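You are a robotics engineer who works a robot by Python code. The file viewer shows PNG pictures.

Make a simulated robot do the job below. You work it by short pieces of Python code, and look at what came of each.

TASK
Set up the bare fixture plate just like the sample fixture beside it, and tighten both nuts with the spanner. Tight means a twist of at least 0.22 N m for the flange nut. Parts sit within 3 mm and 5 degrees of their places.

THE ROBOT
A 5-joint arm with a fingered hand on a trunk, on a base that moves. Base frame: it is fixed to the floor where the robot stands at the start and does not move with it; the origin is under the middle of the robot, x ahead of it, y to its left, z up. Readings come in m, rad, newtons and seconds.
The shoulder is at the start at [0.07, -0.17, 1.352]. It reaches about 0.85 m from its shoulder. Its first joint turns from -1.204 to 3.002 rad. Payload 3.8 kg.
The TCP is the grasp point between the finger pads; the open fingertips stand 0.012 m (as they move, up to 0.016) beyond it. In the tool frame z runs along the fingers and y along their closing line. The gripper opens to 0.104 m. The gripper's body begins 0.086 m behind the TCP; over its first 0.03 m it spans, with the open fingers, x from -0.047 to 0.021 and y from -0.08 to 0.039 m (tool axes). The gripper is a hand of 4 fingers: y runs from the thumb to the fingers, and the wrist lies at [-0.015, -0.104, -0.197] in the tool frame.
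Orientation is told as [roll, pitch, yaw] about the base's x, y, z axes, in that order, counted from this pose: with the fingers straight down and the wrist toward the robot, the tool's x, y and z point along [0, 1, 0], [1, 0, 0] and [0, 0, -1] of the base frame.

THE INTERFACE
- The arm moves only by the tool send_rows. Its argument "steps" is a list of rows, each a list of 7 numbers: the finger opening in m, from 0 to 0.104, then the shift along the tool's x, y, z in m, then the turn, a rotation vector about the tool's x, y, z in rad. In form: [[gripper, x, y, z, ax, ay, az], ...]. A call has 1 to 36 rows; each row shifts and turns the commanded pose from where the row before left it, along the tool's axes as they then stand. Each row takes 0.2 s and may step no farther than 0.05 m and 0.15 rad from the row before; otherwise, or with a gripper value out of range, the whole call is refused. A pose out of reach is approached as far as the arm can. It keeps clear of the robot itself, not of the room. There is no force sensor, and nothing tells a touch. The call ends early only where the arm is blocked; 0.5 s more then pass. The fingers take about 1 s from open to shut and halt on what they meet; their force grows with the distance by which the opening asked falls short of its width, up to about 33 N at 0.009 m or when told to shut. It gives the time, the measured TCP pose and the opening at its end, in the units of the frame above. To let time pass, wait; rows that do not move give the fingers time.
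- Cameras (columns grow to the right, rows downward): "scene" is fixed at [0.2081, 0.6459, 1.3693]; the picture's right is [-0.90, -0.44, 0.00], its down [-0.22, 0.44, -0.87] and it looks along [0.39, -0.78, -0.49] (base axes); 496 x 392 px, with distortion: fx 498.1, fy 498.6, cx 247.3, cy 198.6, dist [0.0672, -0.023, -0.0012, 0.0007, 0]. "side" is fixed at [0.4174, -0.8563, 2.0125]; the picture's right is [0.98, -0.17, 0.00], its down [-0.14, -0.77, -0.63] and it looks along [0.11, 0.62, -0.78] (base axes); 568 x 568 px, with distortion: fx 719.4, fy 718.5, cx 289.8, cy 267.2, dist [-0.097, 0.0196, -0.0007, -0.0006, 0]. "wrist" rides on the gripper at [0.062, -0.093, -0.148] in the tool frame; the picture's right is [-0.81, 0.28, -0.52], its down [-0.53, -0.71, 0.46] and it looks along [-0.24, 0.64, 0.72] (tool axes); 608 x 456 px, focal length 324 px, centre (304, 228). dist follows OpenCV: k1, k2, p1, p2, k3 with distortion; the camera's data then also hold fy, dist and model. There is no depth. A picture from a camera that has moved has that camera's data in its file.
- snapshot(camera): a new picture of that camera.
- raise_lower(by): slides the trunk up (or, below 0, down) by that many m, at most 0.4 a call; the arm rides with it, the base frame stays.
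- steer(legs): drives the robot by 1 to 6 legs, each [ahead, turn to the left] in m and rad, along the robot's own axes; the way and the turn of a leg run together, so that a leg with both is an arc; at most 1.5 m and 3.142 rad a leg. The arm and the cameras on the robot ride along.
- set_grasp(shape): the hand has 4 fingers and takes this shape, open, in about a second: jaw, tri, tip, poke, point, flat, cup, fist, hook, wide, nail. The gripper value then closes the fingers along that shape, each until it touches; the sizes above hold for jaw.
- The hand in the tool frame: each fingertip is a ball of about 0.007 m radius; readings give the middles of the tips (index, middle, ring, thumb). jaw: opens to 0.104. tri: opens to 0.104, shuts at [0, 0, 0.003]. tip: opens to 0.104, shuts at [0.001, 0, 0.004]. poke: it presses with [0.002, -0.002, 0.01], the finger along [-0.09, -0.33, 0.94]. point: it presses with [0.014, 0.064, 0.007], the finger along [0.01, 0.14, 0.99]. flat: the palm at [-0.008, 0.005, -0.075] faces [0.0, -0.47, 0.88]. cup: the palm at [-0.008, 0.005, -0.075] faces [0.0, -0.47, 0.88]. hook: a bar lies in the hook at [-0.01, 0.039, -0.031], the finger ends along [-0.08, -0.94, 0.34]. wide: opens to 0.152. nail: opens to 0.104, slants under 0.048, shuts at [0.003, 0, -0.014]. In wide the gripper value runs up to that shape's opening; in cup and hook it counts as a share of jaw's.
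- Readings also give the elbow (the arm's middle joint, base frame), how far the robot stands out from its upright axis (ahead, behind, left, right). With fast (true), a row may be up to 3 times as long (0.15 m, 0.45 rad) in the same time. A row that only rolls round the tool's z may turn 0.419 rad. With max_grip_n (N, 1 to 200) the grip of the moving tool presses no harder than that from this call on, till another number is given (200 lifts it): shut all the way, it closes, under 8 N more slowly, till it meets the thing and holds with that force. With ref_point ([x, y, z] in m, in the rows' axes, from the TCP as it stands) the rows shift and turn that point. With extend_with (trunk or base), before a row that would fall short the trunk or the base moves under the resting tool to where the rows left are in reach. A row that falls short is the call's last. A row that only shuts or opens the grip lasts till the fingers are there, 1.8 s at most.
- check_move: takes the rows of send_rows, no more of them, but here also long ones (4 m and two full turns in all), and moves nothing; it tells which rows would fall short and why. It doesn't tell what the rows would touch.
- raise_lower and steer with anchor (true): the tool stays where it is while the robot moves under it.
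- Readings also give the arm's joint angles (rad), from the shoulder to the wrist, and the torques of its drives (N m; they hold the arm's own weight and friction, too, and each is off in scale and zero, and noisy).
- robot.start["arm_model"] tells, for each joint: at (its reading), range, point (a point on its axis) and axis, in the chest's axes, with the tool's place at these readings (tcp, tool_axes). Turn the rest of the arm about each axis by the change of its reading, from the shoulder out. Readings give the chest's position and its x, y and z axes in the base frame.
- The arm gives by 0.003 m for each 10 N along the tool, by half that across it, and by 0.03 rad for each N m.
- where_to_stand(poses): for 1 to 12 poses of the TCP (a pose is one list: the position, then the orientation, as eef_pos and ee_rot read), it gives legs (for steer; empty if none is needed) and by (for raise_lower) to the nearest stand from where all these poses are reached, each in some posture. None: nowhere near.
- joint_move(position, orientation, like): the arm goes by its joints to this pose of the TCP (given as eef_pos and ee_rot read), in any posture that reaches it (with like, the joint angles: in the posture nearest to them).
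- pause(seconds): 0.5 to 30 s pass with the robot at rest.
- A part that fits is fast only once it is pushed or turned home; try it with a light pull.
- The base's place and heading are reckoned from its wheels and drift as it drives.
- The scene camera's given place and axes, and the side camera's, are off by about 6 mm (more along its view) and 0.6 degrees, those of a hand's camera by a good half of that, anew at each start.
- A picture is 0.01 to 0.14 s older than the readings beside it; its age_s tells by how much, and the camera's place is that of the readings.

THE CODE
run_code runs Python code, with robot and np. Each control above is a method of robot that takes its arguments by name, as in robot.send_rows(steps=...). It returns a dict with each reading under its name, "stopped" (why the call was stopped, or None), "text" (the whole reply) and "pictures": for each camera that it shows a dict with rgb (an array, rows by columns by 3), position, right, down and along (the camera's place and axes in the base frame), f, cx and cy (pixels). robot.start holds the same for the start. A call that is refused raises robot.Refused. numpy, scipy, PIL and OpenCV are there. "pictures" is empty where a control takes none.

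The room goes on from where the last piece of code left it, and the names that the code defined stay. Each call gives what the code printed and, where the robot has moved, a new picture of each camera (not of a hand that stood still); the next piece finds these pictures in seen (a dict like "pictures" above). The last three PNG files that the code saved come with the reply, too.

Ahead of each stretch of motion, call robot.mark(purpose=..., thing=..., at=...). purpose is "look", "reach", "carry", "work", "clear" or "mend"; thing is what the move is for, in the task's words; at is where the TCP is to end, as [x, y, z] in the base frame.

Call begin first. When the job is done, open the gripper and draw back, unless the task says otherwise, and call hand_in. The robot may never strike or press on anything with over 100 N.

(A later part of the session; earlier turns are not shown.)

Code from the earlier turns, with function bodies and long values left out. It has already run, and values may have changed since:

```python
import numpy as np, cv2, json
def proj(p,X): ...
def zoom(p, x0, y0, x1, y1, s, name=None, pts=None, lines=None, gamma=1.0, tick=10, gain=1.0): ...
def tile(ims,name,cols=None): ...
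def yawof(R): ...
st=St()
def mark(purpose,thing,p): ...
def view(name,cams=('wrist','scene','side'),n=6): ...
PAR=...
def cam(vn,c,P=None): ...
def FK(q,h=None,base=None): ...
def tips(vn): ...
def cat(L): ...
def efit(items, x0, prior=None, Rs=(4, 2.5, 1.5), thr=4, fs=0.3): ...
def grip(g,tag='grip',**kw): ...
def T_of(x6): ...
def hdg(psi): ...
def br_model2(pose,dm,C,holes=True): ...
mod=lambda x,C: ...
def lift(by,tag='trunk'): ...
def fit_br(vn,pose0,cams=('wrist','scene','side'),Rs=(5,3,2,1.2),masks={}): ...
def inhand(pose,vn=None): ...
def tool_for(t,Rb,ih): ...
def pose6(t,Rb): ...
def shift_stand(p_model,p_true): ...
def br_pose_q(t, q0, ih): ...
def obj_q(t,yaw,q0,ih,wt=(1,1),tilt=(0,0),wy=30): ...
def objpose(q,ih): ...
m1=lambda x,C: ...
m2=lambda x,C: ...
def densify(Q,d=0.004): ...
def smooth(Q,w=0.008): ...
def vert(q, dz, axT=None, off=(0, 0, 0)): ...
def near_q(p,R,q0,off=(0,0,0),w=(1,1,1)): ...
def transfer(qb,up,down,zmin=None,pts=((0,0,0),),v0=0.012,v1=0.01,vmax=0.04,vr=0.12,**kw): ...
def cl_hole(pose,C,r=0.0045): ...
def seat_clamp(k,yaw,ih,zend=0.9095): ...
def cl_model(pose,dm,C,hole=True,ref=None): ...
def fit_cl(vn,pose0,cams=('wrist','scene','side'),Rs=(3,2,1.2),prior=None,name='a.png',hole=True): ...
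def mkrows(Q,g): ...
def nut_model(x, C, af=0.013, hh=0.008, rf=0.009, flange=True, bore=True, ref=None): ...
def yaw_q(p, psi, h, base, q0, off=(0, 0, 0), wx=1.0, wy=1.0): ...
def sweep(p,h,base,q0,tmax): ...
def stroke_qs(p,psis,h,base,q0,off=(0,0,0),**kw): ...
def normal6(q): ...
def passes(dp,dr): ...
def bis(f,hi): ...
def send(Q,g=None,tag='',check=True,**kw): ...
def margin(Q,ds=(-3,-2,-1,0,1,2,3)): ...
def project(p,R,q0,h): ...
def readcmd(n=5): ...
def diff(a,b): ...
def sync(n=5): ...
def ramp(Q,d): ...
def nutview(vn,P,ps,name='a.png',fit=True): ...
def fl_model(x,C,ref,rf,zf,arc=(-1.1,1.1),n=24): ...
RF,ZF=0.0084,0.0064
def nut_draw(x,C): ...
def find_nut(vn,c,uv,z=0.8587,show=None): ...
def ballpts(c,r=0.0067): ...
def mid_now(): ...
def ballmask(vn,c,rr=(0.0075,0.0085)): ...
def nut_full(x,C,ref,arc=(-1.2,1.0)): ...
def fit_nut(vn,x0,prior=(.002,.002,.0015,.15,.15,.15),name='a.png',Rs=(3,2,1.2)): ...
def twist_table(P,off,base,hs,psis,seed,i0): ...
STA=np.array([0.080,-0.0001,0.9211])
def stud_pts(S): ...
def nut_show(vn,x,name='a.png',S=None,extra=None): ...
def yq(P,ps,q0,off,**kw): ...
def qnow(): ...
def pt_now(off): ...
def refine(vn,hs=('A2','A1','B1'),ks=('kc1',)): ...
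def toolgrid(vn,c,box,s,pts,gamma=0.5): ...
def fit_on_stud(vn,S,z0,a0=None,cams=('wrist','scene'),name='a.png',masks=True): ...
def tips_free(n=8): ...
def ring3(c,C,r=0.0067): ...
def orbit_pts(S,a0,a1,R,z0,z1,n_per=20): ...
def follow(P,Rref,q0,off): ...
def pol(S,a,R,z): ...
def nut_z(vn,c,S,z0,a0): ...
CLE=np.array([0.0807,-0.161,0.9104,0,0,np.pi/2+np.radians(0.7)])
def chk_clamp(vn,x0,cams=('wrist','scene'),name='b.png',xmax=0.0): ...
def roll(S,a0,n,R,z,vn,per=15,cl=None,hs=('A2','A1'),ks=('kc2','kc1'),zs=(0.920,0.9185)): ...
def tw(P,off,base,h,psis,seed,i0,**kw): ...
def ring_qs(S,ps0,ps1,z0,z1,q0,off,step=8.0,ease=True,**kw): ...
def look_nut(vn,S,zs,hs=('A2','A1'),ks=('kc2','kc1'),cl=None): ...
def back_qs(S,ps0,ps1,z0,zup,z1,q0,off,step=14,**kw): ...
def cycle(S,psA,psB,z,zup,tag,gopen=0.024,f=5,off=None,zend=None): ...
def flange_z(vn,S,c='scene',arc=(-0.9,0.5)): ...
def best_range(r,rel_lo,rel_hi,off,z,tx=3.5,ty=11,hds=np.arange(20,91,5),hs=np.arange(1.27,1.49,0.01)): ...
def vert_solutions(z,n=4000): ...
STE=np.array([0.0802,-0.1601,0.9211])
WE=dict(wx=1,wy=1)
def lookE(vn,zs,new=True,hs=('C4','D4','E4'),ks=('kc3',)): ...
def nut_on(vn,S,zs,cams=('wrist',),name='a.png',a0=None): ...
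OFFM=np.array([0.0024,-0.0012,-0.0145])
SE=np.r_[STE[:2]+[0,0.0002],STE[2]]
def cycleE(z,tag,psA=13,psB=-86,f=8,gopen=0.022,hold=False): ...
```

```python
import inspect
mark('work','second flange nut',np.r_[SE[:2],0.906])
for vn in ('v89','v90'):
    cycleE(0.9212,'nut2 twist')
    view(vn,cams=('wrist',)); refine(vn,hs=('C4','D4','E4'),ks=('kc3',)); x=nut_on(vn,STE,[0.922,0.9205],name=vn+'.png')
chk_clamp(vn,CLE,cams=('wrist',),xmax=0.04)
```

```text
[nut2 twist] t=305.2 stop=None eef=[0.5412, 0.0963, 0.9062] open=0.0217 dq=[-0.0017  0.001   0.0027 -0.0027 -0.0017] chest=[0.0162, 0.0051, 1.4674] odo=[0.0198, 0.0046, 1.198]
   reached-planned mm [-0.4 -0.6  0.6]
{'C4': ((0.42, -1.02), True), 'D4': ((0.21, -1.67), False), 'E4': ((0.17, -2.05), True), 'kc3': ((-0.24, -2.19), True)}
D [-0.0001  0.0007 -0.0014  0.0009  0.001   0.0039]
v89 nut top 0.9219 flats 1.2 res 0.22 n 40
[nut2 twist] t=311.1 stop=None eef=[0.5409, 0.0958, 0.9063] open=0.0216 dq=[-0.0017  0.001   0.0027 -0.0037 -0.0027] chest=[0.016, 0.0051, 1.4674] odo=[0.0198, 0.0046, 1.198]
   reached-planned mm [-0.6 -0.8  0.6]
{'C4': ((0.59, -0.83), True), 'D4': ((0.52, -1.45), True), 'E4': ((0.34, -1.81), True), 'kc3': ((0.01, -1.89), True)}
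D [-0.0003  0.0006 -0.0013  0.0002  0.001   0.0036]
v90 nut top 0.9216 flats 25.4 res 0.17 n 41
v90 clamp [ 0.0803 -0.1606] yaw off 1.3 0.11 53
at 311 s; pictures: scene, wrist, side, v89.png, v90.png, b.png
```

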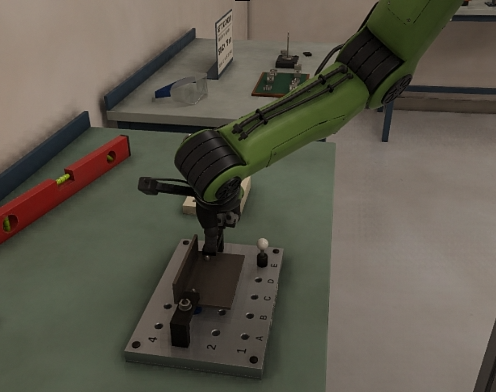

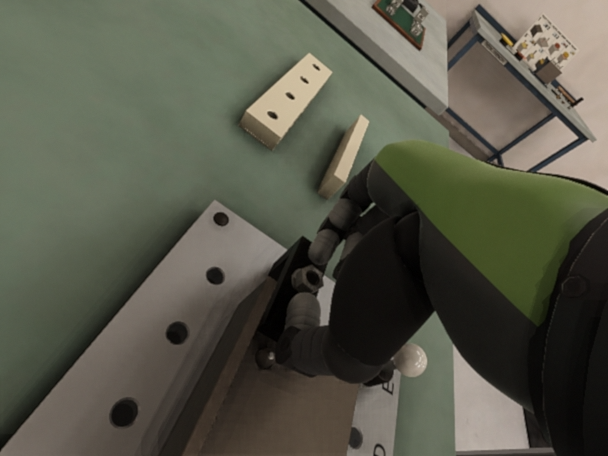

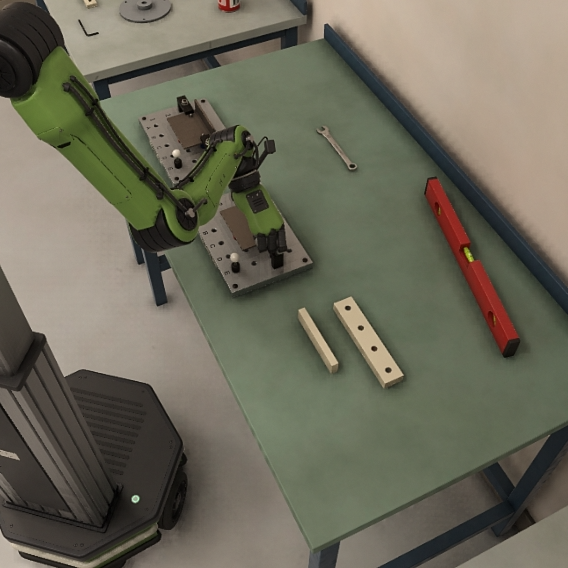

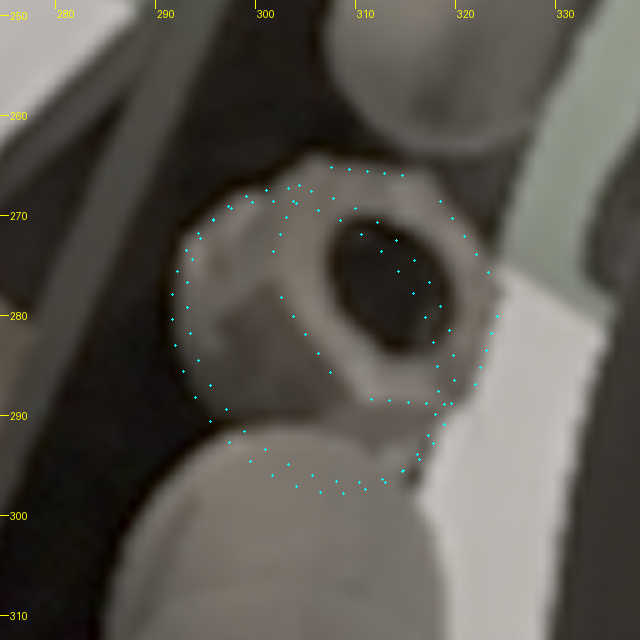

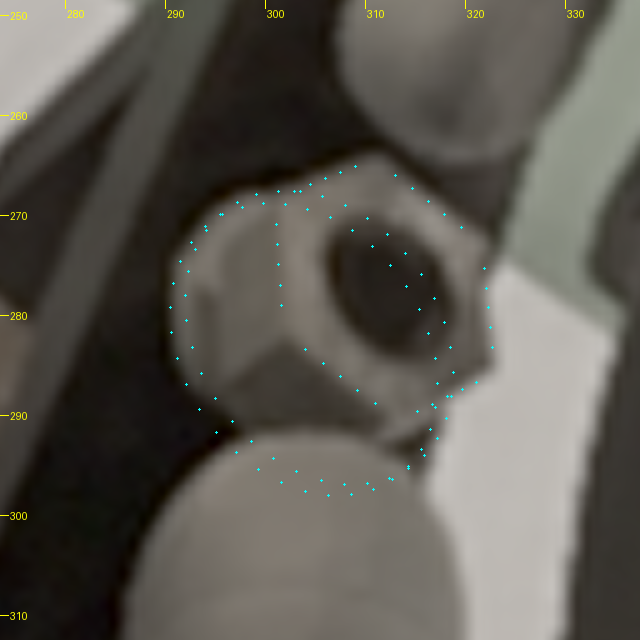

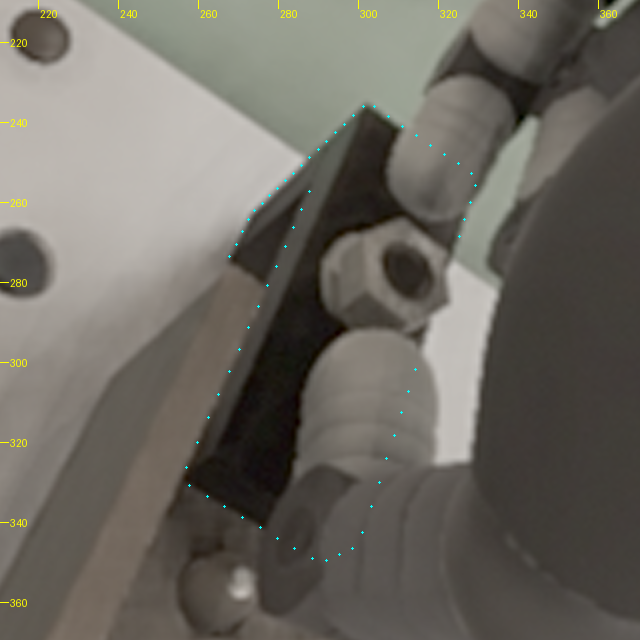

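```python
import io,contextlib
def quiet(f,*a,**k):
    b=io.StringIO()
    with contextlib.redirect_stdout(b): return f(*a,**k)
N2=[(0.9216,25.4)]
def meas2(vn):
    view(vn,cams=('wrist',)); quiet(refine,vn,hs=('C4','D4','E4'),ks=('kc3',)); z=N2[-1][0]-0.0003; x=nut_on(vn,STE,[z],name='a.png')
    a=np.degrees(x[5])%60; d=(N2[-1][1]-a-95+30)%60-30+95; N2.append((x[2],a)); print('  turned %.0f'%d,'D',(PAR['D'+vn][:3]*1000).round(1)); return x,d
for i in range(91,96):
    cycleE(0.9212,'nut2 twist'); x,d=meas2('v%d'%i)
    if abs(d-95)>15: break
chk_clamp('v%d'%i,CLE,cams=('wrist',),xmax=0.04)
```

```text
[nut2 twist] t=317.2 stop=None eef=[0.5425, 0.0956, 0.9063] open=0.0222 dq=[ 0.0003  0.003   0.0027 -0.0037 -0.0017] chest=[0.0162, 0.0051, 1.4674] odo=[0.0198, 0.0046, 1.198]
   reached-planned mm [ 1.1 -0.6  1.6]
v91 nut top 0.9222 flats 55.7 res 0.33 n 40
  turned 90 D [-0.9  0.3 -1.1]
[nut2 twist] t=323.1 stop=None eef=[0.5431, 0.0948, 0.9065] open=0.0233 dq=[ 0.0003  0.003  -0.0003 -0.0007 -0.0017] chest=[0.0162, 0.0051, 1.4674] odo=[0.0198, 0.0046, 1.198]
   reached-planned mm [ 1.2 -1.   0.9]
v92 nut top 0.9213 flats 22.1 res 0.27 n 40
  turned 94 D [-0.5  0.5 -1.2]
[nut2 twist] t=329.0 stop=None eef=[0.5427, 0.0968, 0.9052] open=0.0225 dq=[ 0.0003  0.003  -0.0003  0.0033 -0.0027] chest=[0.0162, 0.0051, 1.4674] odo=[0.0198, 0.0046, 1.198]
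   reached-planned mm [ 1.8 -0.4  0.6]
v93 nut top 0.9211 flats 47.4 res 0.29 n 40
  turned 95 D [-1.3  0.  -1.5]
[nut2 twist] t=334.7 stop=None eef=[0.5412, 0.096, 0.9071] open=0.0219 dq=[ 0.0003  0.001   0.0027 -0.0037 -0.0017] chest=[0.016, 0.0051, 1.4674] odo=[0.0198, 0.0046, 1.198]
   reached-planned mm [0.2 0.1 1. ]
v94 nut top 0.9207 flats 33.9 res 0.28 n 41
  turned 74 D [-0.7  0.6 -1.3]
v94 clamp [ 0.0803 -0.1608] yaw off 1.4 0.14 52
at 335 s; pictures: scene, wrist, side, a.png, b.png
```

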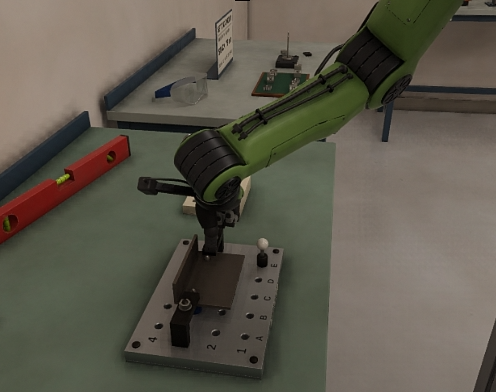

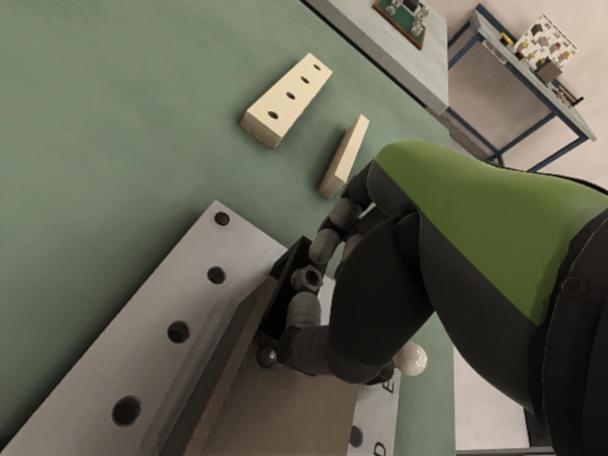

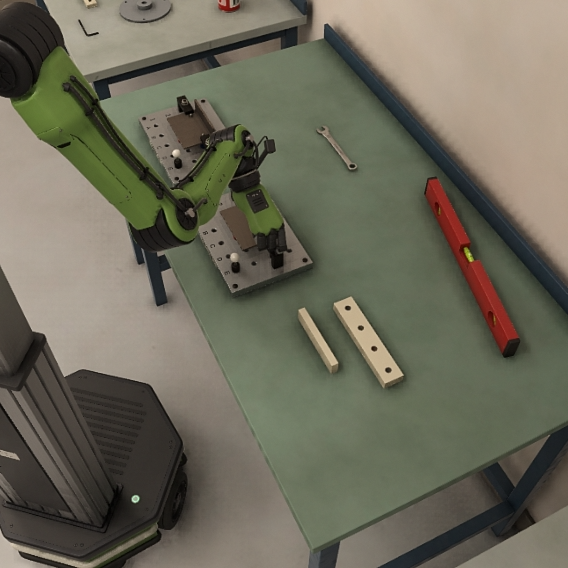

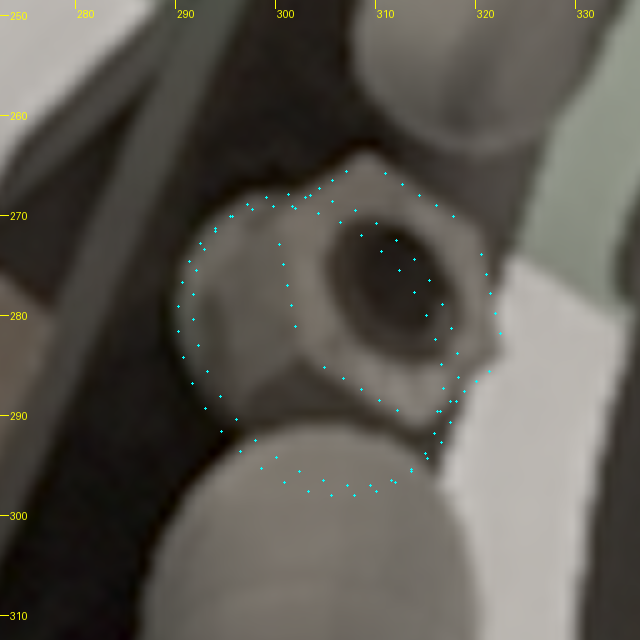

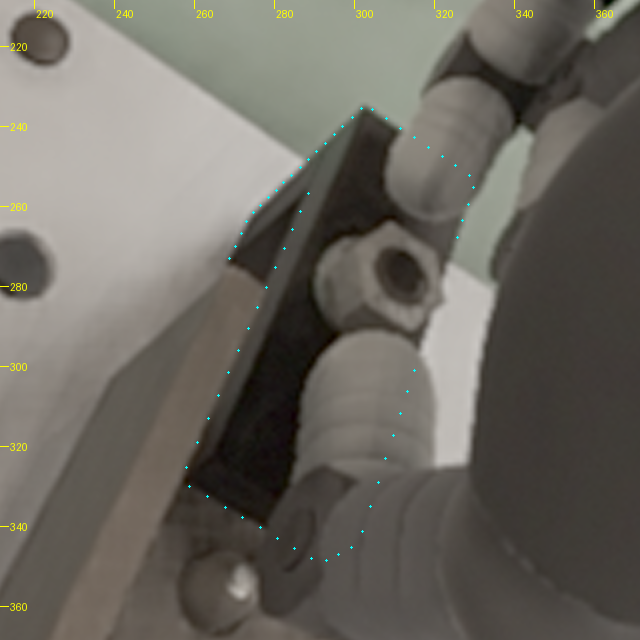

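```python
for i in range(95,99):
    cycleE(0.9212,'nut2 twist',f=7); x,d=meas2('v%d'%i)
    y=quiet(chk_clamp,'v%d'%i,CLE,cams=('wrist',),xmax=0.04); yo=(np.degrees(y[2])+45)%90-45; print('   clamp yaw off %.1f'%yo)
    if abs(yo-1.3)>1.2: break
```

```text
[nut2 twist] t=340.5 stop=None eef=[0.5426, 0.0961, 0.9071] open=0.0214 dq=[ 0.0013  0.001  -0.0003 -0.0027 -0.0017] chest=[0.0161, 0.0052, 1.4674] odo=[0.0198, 0.0047, 1.198]
   reached-planned mm [ 0.4 -0.2  0.7]
v95 nut top 0.9205 flats 0.6 res 0.24 n 40
  turned 93 D [-0.1  0.7 -1.2]
   clamp yaw off 1.7
[nut2 twist] t=346.4 stop=None eef=[0.5435, 0.0976, 0.9065] open=0.0226 dq=[ 0.0053  0.001  -0.0053 -0.0027 -0.0087] chest=[0.0161, 0.0051, 1.4674] odo=[0.0198, 0.0046, 1.198]
   reached-planned mm [1.1 0.1 0.6]
v96 nut top 0.9200 flats 41.8 res 0.29 n 40
  turned 79 D [-0.2 -0.1 -1.1]
   clamp yaw off 0.2
[nut2 twist] t=352.1 stop=None eef=[0.5427, 0.0964, 0.9067] open=0.0224 dq=[ 0.0013  0.001   0.0017 -0.0037 -0.0047] chest=[0.016, 0.0052, 1.4674] odo=[0.0198, 0.0046, 1.198]
   reached-planned mm [0.3 0.2 1. ]
v97 nut top 0.9200 flats 35.8 res 0.16 n 35
  turned 66 D [ 0.2  0.4 -0.9]
   clamp yaw off 1.5
[nut2 twist] t=358.2 stop=None eef=[0.5431, 0.0956, 0.906] open=0.0214 dq=[ 0.0003  0.001  -0.0003 -0.0007 -0.0027] chest=[0.0162, 0.0051, 1.4674] odo=[0.0198, 0.0046, 1.198]
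   reached-planned mm [ 0.3 -0.4  0.3]
v98 nut top 0.9198 flats 8.0 res 0.29 n 38
  turned 88 D [ 0.3  0.3 -1. ]
   clamp yaw off 1.6
at 358 s; pictures: scene, wrist, side, a.png, b.png
```

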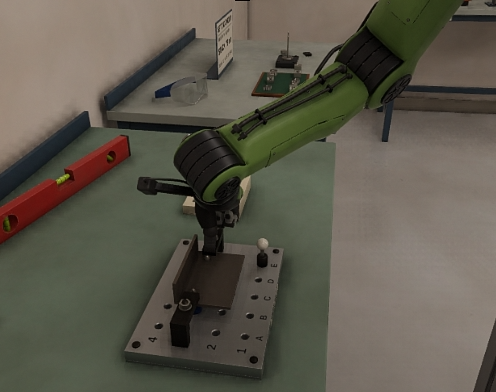

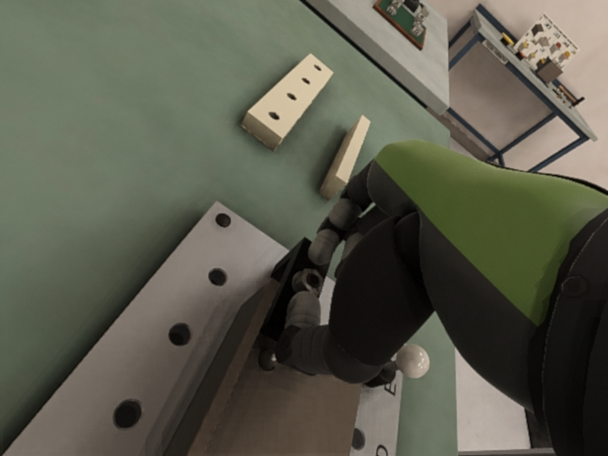

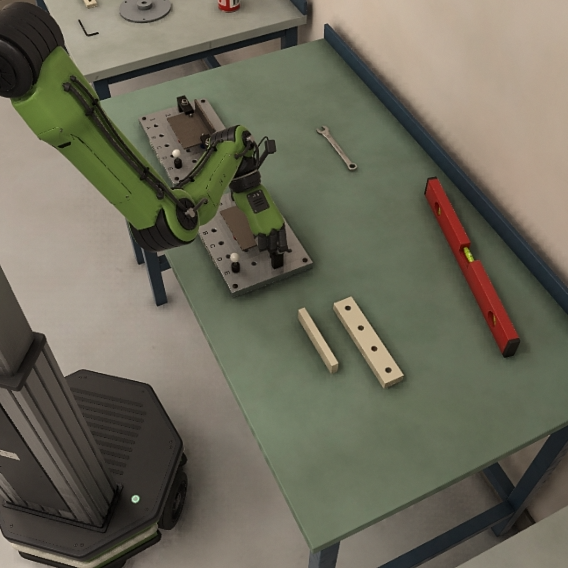

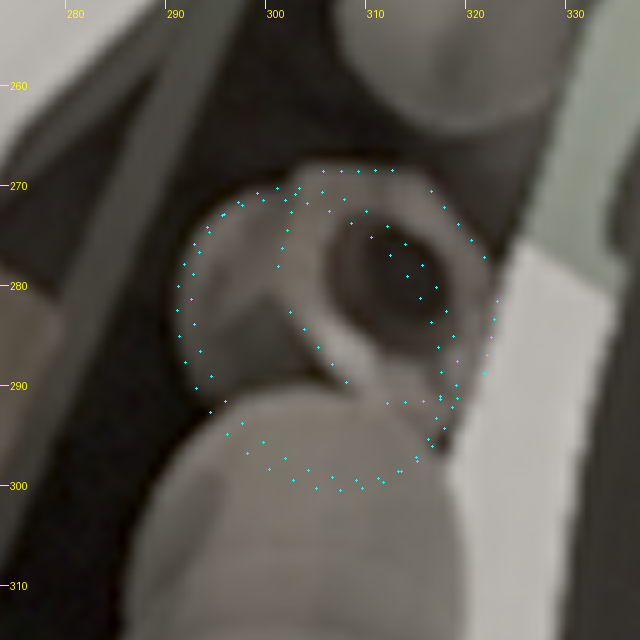

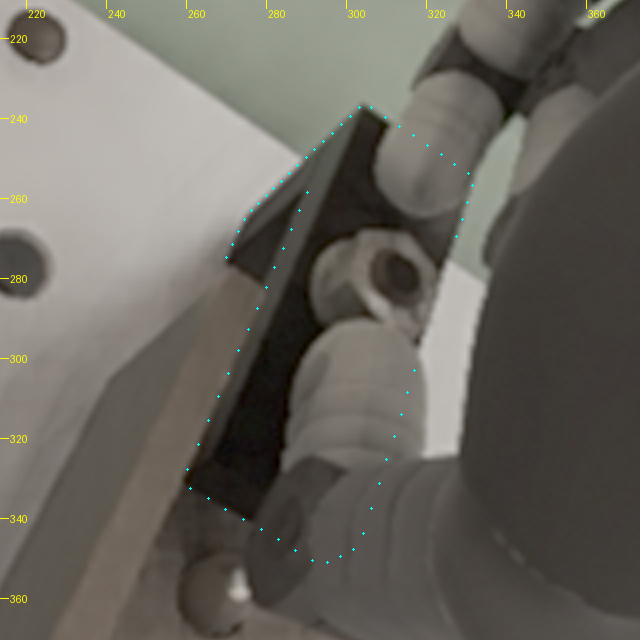

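```python
for i in range(99,102):
    cycleE(0.9210,'nut2 twist',f=7); x,d=meas2('v%d'%i)
    y=quiet(chk_clamp,'v%d'%i,CLE,cams=('wrist',),xmax=0.04); yo=(np.degrees(y[2])+45)%90-45; print('   clamp yaw off %.1f'%yo)
    if abs(yo-1.3)>1.3: break
```

```text
[nut2 twist] t=364.1 stop=None eef=[0.5415, 0.0966, 0.9065] open=0.0227 dq=[ 0.0012  0.0012  0.0004 -0.0044 -0.0067] chest=[0.016, 0.0052, 1.4674] odo=[0.0198, 0.0046, 1.198]
   reached-planned mm [ 0.1 -0.3  0.9]
v99 nut top 0.9194 flats 36.3 res 0.24 n 36
  turned 92 D [ 0.2  0.4 -0.6]
   clamp yaw off 1.6
[nut2 twist] t=369.8 stop=None eef=[0.5428, 0.095, 0.9076] open=0.022 dq=[ 0.0012  0.0032  0.0034 -0.0084 -0.0067] chest=[0.0161, 0.0051, 1.4674] odo=[0.0198, 0.0046, 1.198]
   reached-planned mm [ 0.6 -0.7  2.2]
v100 nut top 0.9192 flats 3.6 res 0.33 n 35
  turned 93 D [-0.4  1.  -1.4]
   clamp yaw off 1.4
[nut2 twist] t=375.3 stop=None eef=[0.5423, 0.0945, 0.9076] open=0.0209 dq=[ 0.0002  0.0032  0.0054 -0.0084 -0.0047] chest=[0.016, 0.0051, 1.4674] odo=[0.0198, 0.0046, 1.198]
   reached-planned mm [ 0.5 -0.5  2.4]
v101 nut top 0.9192 flats 36.1 res 0.34 n 39
  turned 87 D [-0.8  0.5 -1.1]
   clamp yaw off 1.4
at 375 s; pictures: scene, wrist, side, a.png, b.png
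```

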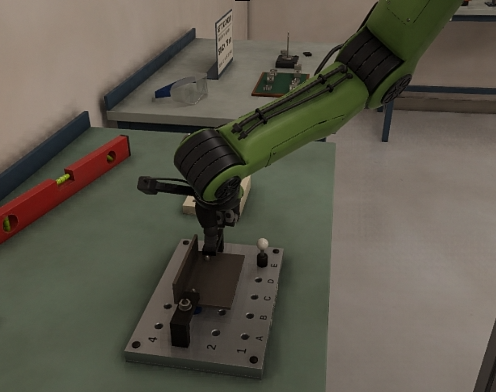

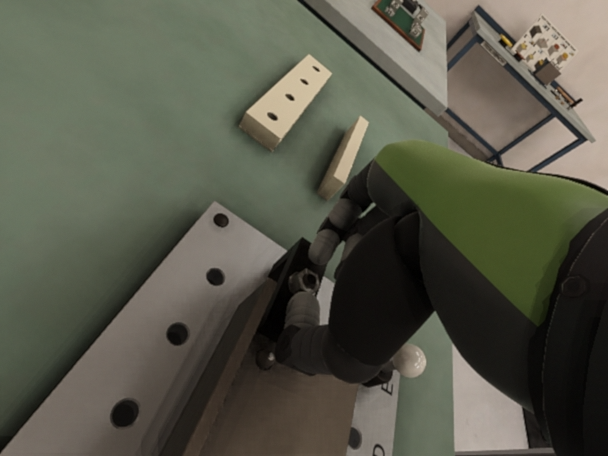

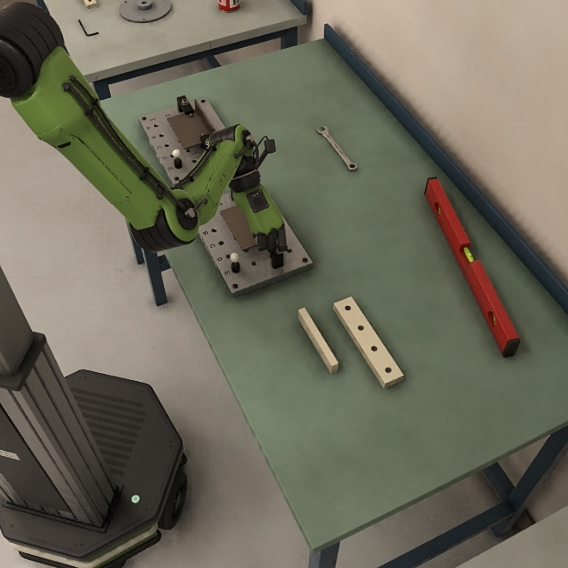

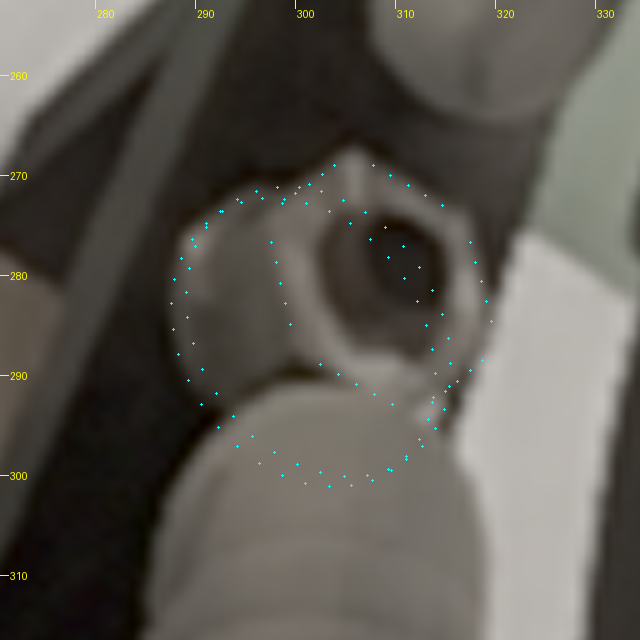

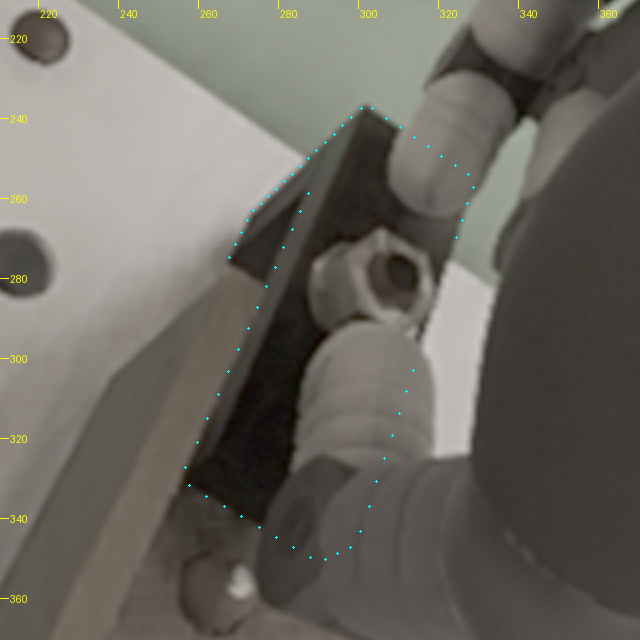

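```python
for i in range(102,104):
    cycleE(0.9210,'nut2 twist',f=6); x,d=meas2('v%d'%i)
    y=quiet(chk_clamp,'v%d'%i,CLE,cams=('wrist',),xmax=0.04); yo=(np.degrees(y[2])+45)%90-45; print('   clamp yaw off %.1f'%yo)
    if abs(yo-1.4)>1.0 or not 80<d<101: break
```

```text
[nut2 twist] t=380.9 stop=None eef=[0.5412, 0.0968, 0.9058] open=0.0221 dq=[ 0.0012  0.0012  0.0004 -0.0044 -0.0047] chest=[0.0162, 0.0051, 1.4674] odo=[0.0198, 0.0046, 1.198]
   reached-planned mm [ 0.1 -0.3  0.9]
v102 nut top 0.9184 flats 21.4 res 0.27 n 41
  turned 75 D [-0.1  0.8 -1.5]
   clamp yaw off 1.4
at 381 s; pictures: scene, wrist, side, a.png, b.png
```

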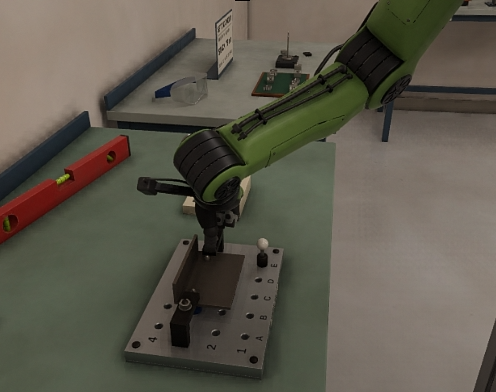

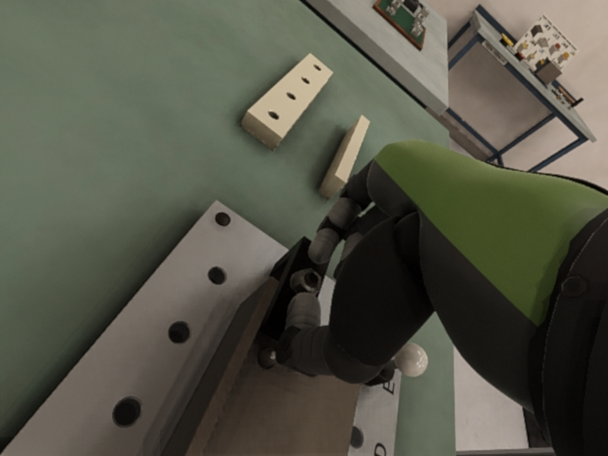

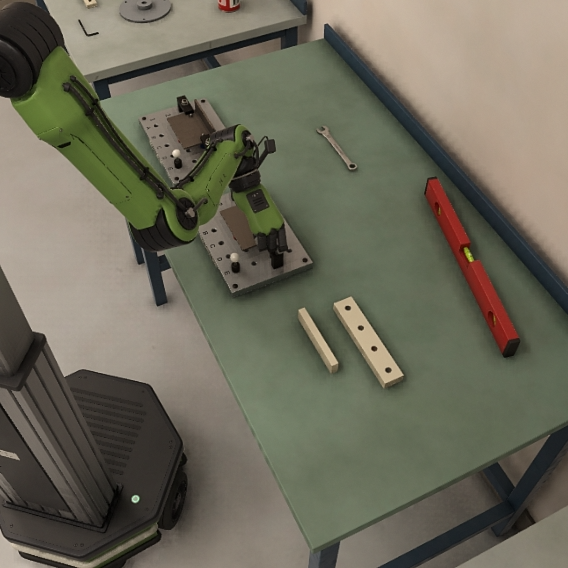

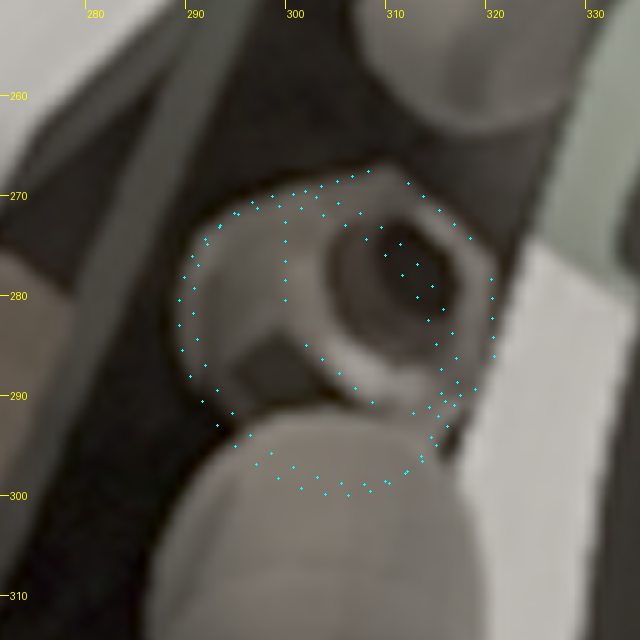

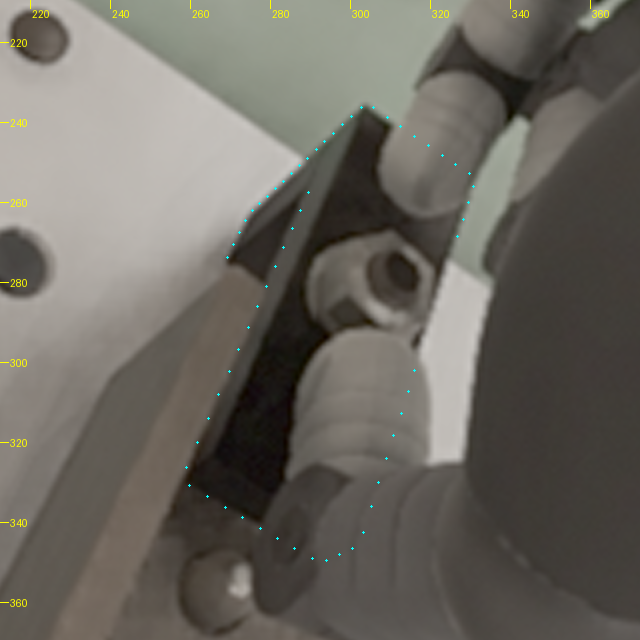

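```python
for i in range(103,104):
    cycleE(0.9210,'nut2 twist',f=6); x,d=meas2('v%d'%i)
    y=quiet(chk_clamp,'v%d'%i,CLE,cams=('wrist',),xmax=0.04); yo=(np.degrees(y[2])+45)%90-45; print('   clamp yaw off %.1f'%yo)
```

```text
[nut2 twist] t=386.6 stop=None eef=[0.5438, 0.096, 0.9068] open=0.0223 dq=[ 0.0002  0.0032  0.0034 -0.0064  0.0003] chest=[0.0161, 0.0052, 1.4674] odo=[0.0198, 0.0047, 1.198]
   reached-planned mm [ 0.8 -0.9  2. ]
v103 nut top 0.9186 flats 49.4 res 0.26 n 35
  turned 92 D [ 0.1  0.5 -1.1]
   clamp yaw off 1.4
at 387 s; pictures: scene, wrist, side, a.png, b.png
```

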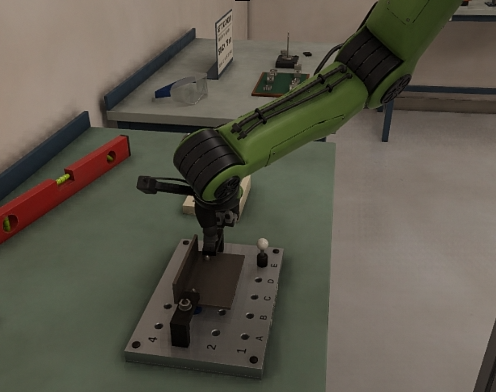

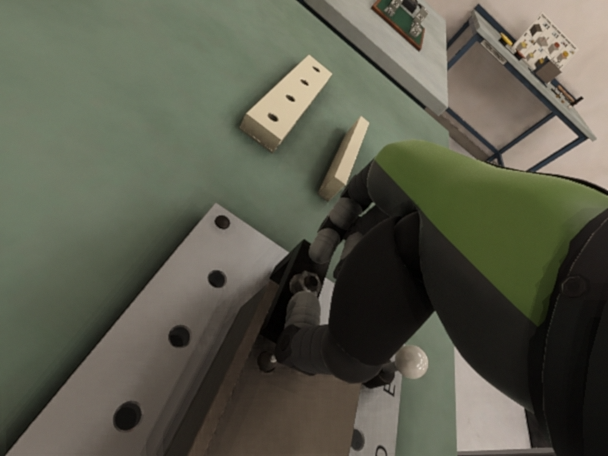

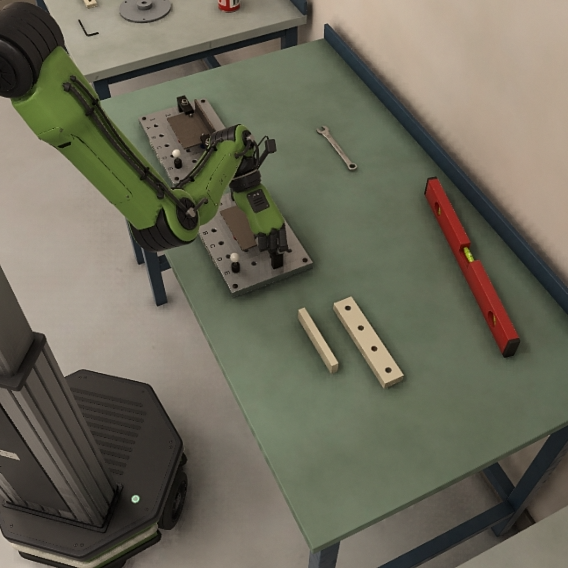

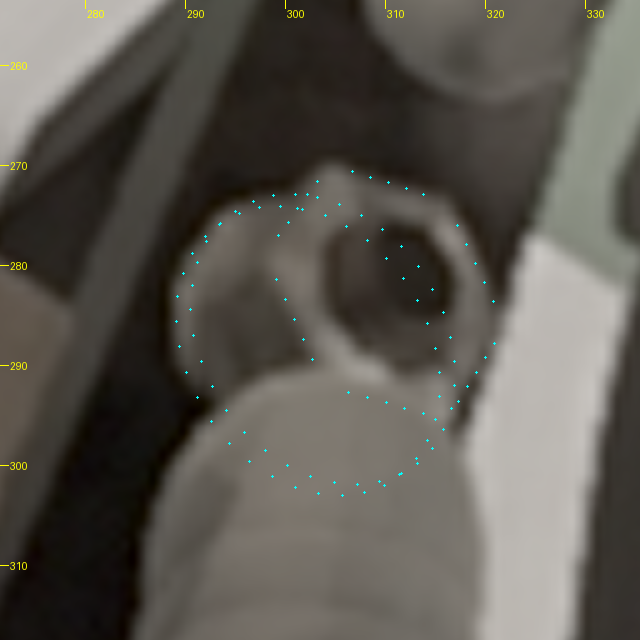

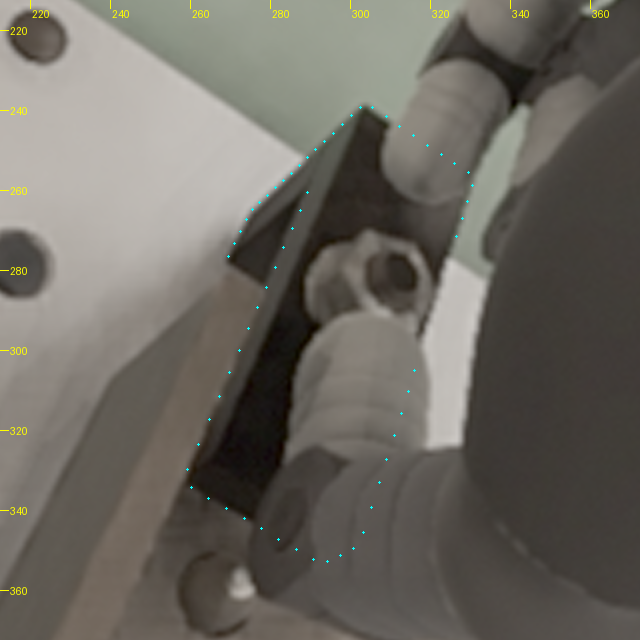

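```python
for i in range(104,105):
    cycleE(0.9210,'nut2 twist',f=6); x,d=meas2('v%d'%i)
    y=quiet(chk_clamp,'v%d'%i,CLE,cams=('wrist',),xmax=0.04); yo=(np.degrees(y[2])+45)%90-45; print('   clamp yaw off %.1f'%yo)
```

```text
[nut2 twist] t=392.7 stop=None eef=[0.5431, 0.0966, 0.9086] open=0.0227 dq=[ 0.0012  0.0032  0.0054 -0.0104 -0.0047] chest=[0.0161, 0.0051, 1.4674] odo=[0.0198, 0.0046, 1.198]
   reached-planned mm [ 0.6 -0.4  2.7]
v104 nut top 0.9185 flats 45.0 res 0.53 n 35
  turned 124 D [ 0.1  1.  -1. ]
   clamp yaw off 1.3
at 393 s; pictures: scene, wrist, side, a.png, b.png
```

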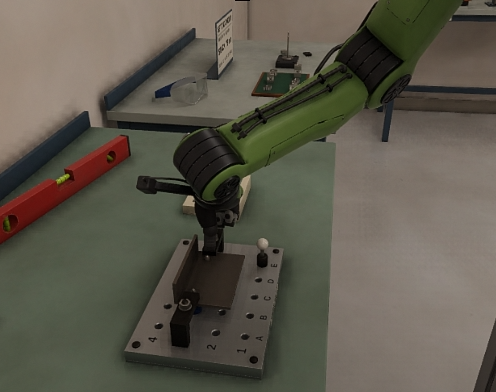

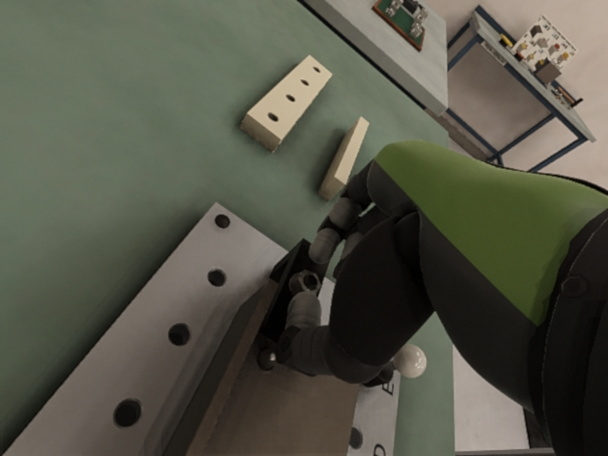

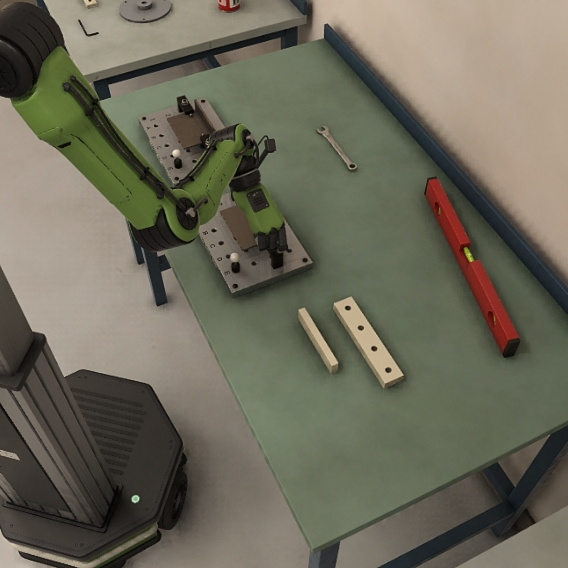

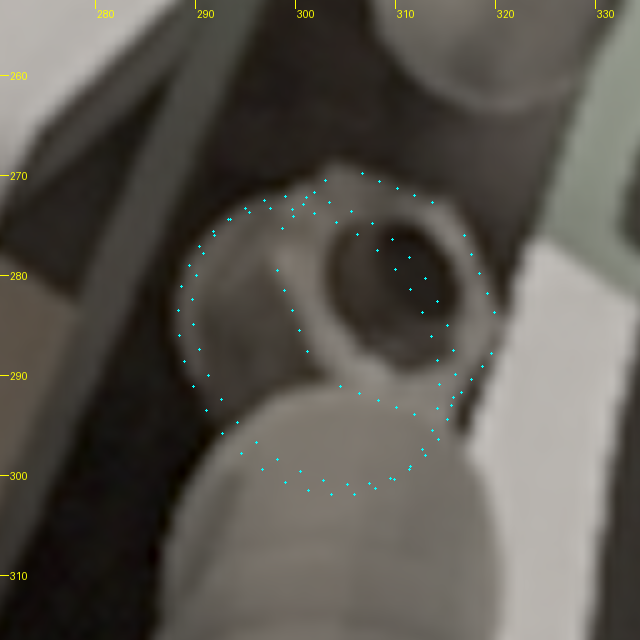

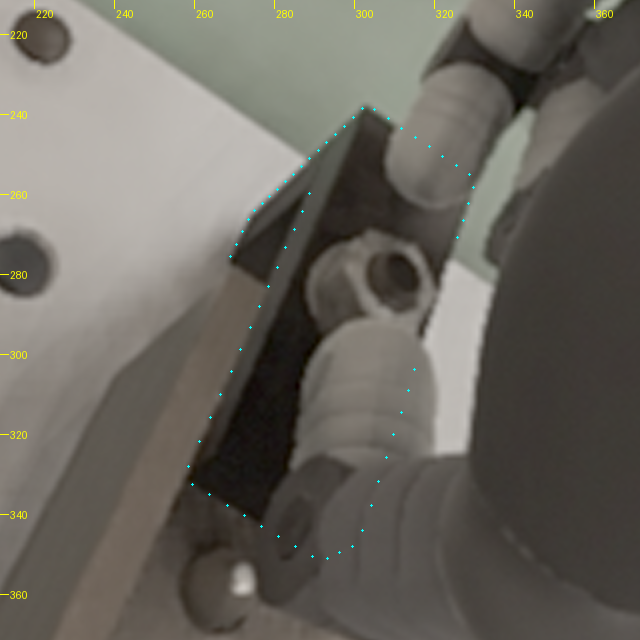

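```python
import cv2
from PIL import Image
ims=[]
for vn in ['v99','v100','v101','v102','v103','v104']:
    C=cam(vn,'wrist'); u,w=proj(C,STE)[0]
    M=np.array([[1/10,0,u-26],[0,1/10,w-16]],float)
    im=cv2.warpAffine(np.asarray(C['rgb'],np.float32),M,(420,420),flags=cv2.INTER_CUBIC|cv2.WARP_INVERSE_MAP)
    im=np.clip((np.clip(im,0,255)/140)**0.7*255,0,255).astype(np.uint8); cv2.putText(im,vn,(5,20),0,0.7,(255,255,0),2); ims.append(im)
Image.fromarray(np.vstack([np.hstack(ims[:3]),np.hstack(ims[3:])])).save('a.png')
```

```text
at 393 s; pictures: a.png
```

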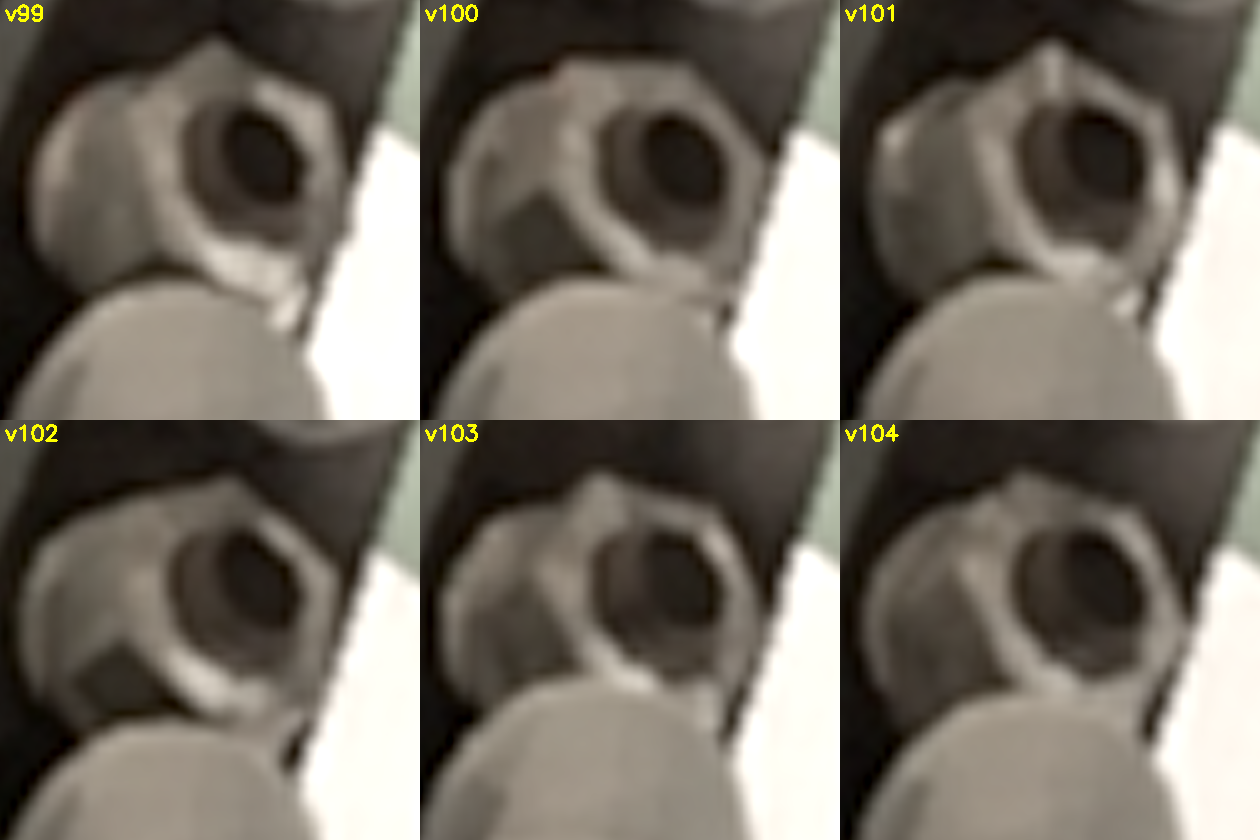

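```python
def strip(vns,S,name='a.png'):
    ims=[]
    for vn in vns:
        C=cam(vn,'wrist'); u,w=proj(C,S)[0]
        M=np.array([[1/10,0,u-26],[0,1/10,w-16]],float)
        im=cv2.warpAffine(np.asarray(C['rgb'],np.float32),M,(420,420),flags=cv2.INTER_CUBIC|cv2.WARP_INVERSE_MAP)
        im=np.clip((np.clip(im,0,255)/140)**0.7*255,0,255).astype(np.uint8); cv2.putText(im,vn,(5,20),0,0.7,(255,255,0),2); ims.append(im)
    Image.fromarray(np.hstack(ims)).save(name)
for i in range(105,106):
    cycleE(0.9210,'nut2 twist',f=6); x,d=meas2('v%d'%i)
    y=quiet(chk_clamp,'v%d'%i,CLE,cams=('wrist',),xmax=0.04); yo=(np.degrees(y[2])+45)%90-45; print('   clamp yaw off %.1f'%yo)
strip(['v103','v104','v105'],STE)
```

```text
[nut2 twist] t=398.4 stop=None eef=[0.5425, 0.0976, 0.9066] open=0.0218 dq=[ 0.0032  0.0012  0.0024 -0.0084 -0.0047] chest=[0.0159, 0.0051, 1.4674] odo=[0.0198, 0.0046, 1.198]
   reached-planned mm [0.4 0.5 1.9]
v105 nut top 0.9188 flats 46.8 res 0.31 n 40
  turned 118 D [-0.2 -0.1 -1.1]
   clamp yaw off 1.2
at 398 s; pictures: scene, wrist, side, b.png, a.png
```

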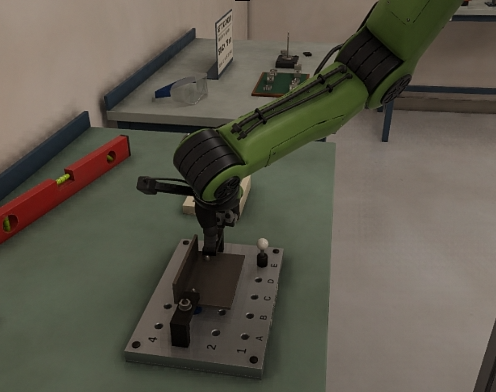

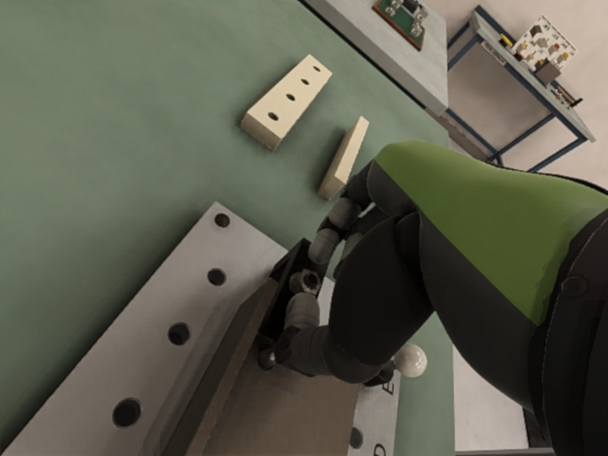

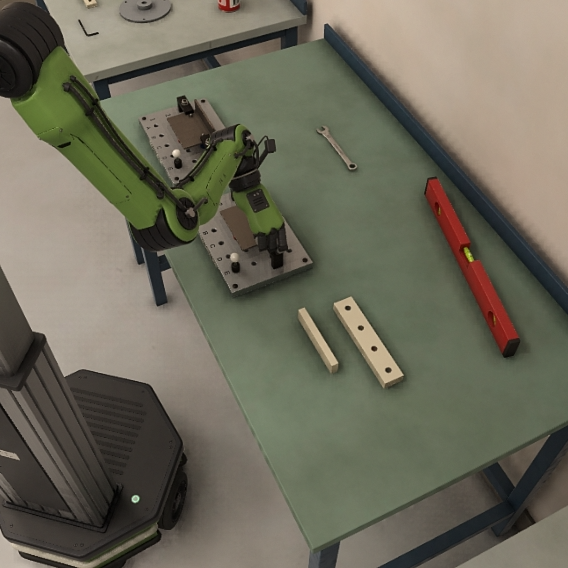

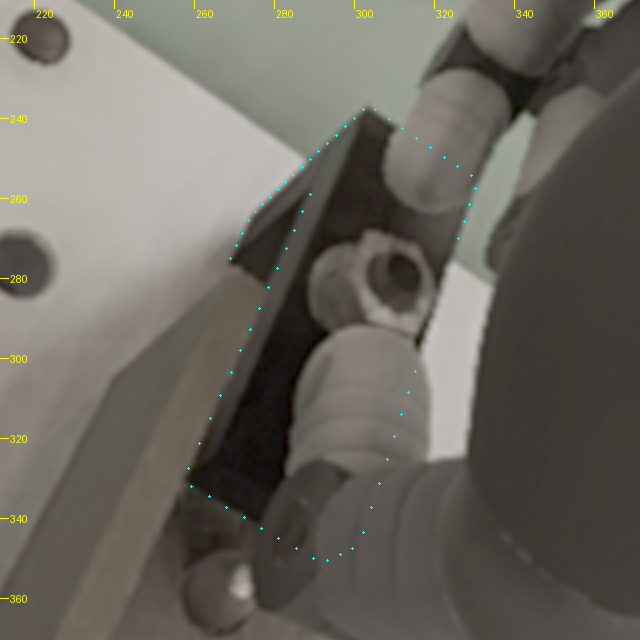

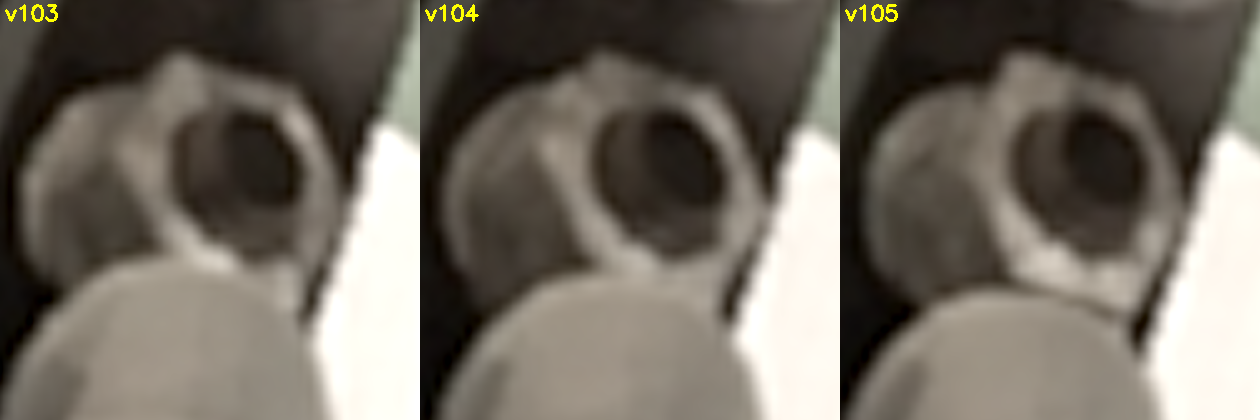

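```python
from scipy.ndimage import map_coordinates
vs=['v%d'%i for i in range(90,106)]; info=dict(zip(vs,N2))
rows=[]
for vn in vs:
    z,a=info[vn]; C=cam(vn,'wrist'); th=np.radians(np.arange(0,720,1.0))
    im=[]
    for r in np.linspace(0.0035,0.0075,36):
        P=np.c_[STE[0]+r*np.cos(th),STE[1]+r*np.sin(th),np.full(len(th),z)]; uv=proj(C,P)
        im.append(np.stack([map_coordinates(np.asarray(C['rgb'],float)[...,k],[uv[:,1],uv[:,0]],order=3) for k in range(3)],-1))
    im=np.clip((np.array(im)/140).clip(0)**0.9*255,0,255).astype(np.uint8); im=cv2.resize(im,(1440,50)); cv2.putText(im,'%s %.0f'%(vn,a),(5,14),0,0.5,(255,255,0),1); rows.append(im)
Image.fromarray(np.vstack(rows)).save('a.png')
```

```text
at 398 s; pictures: a.png
```

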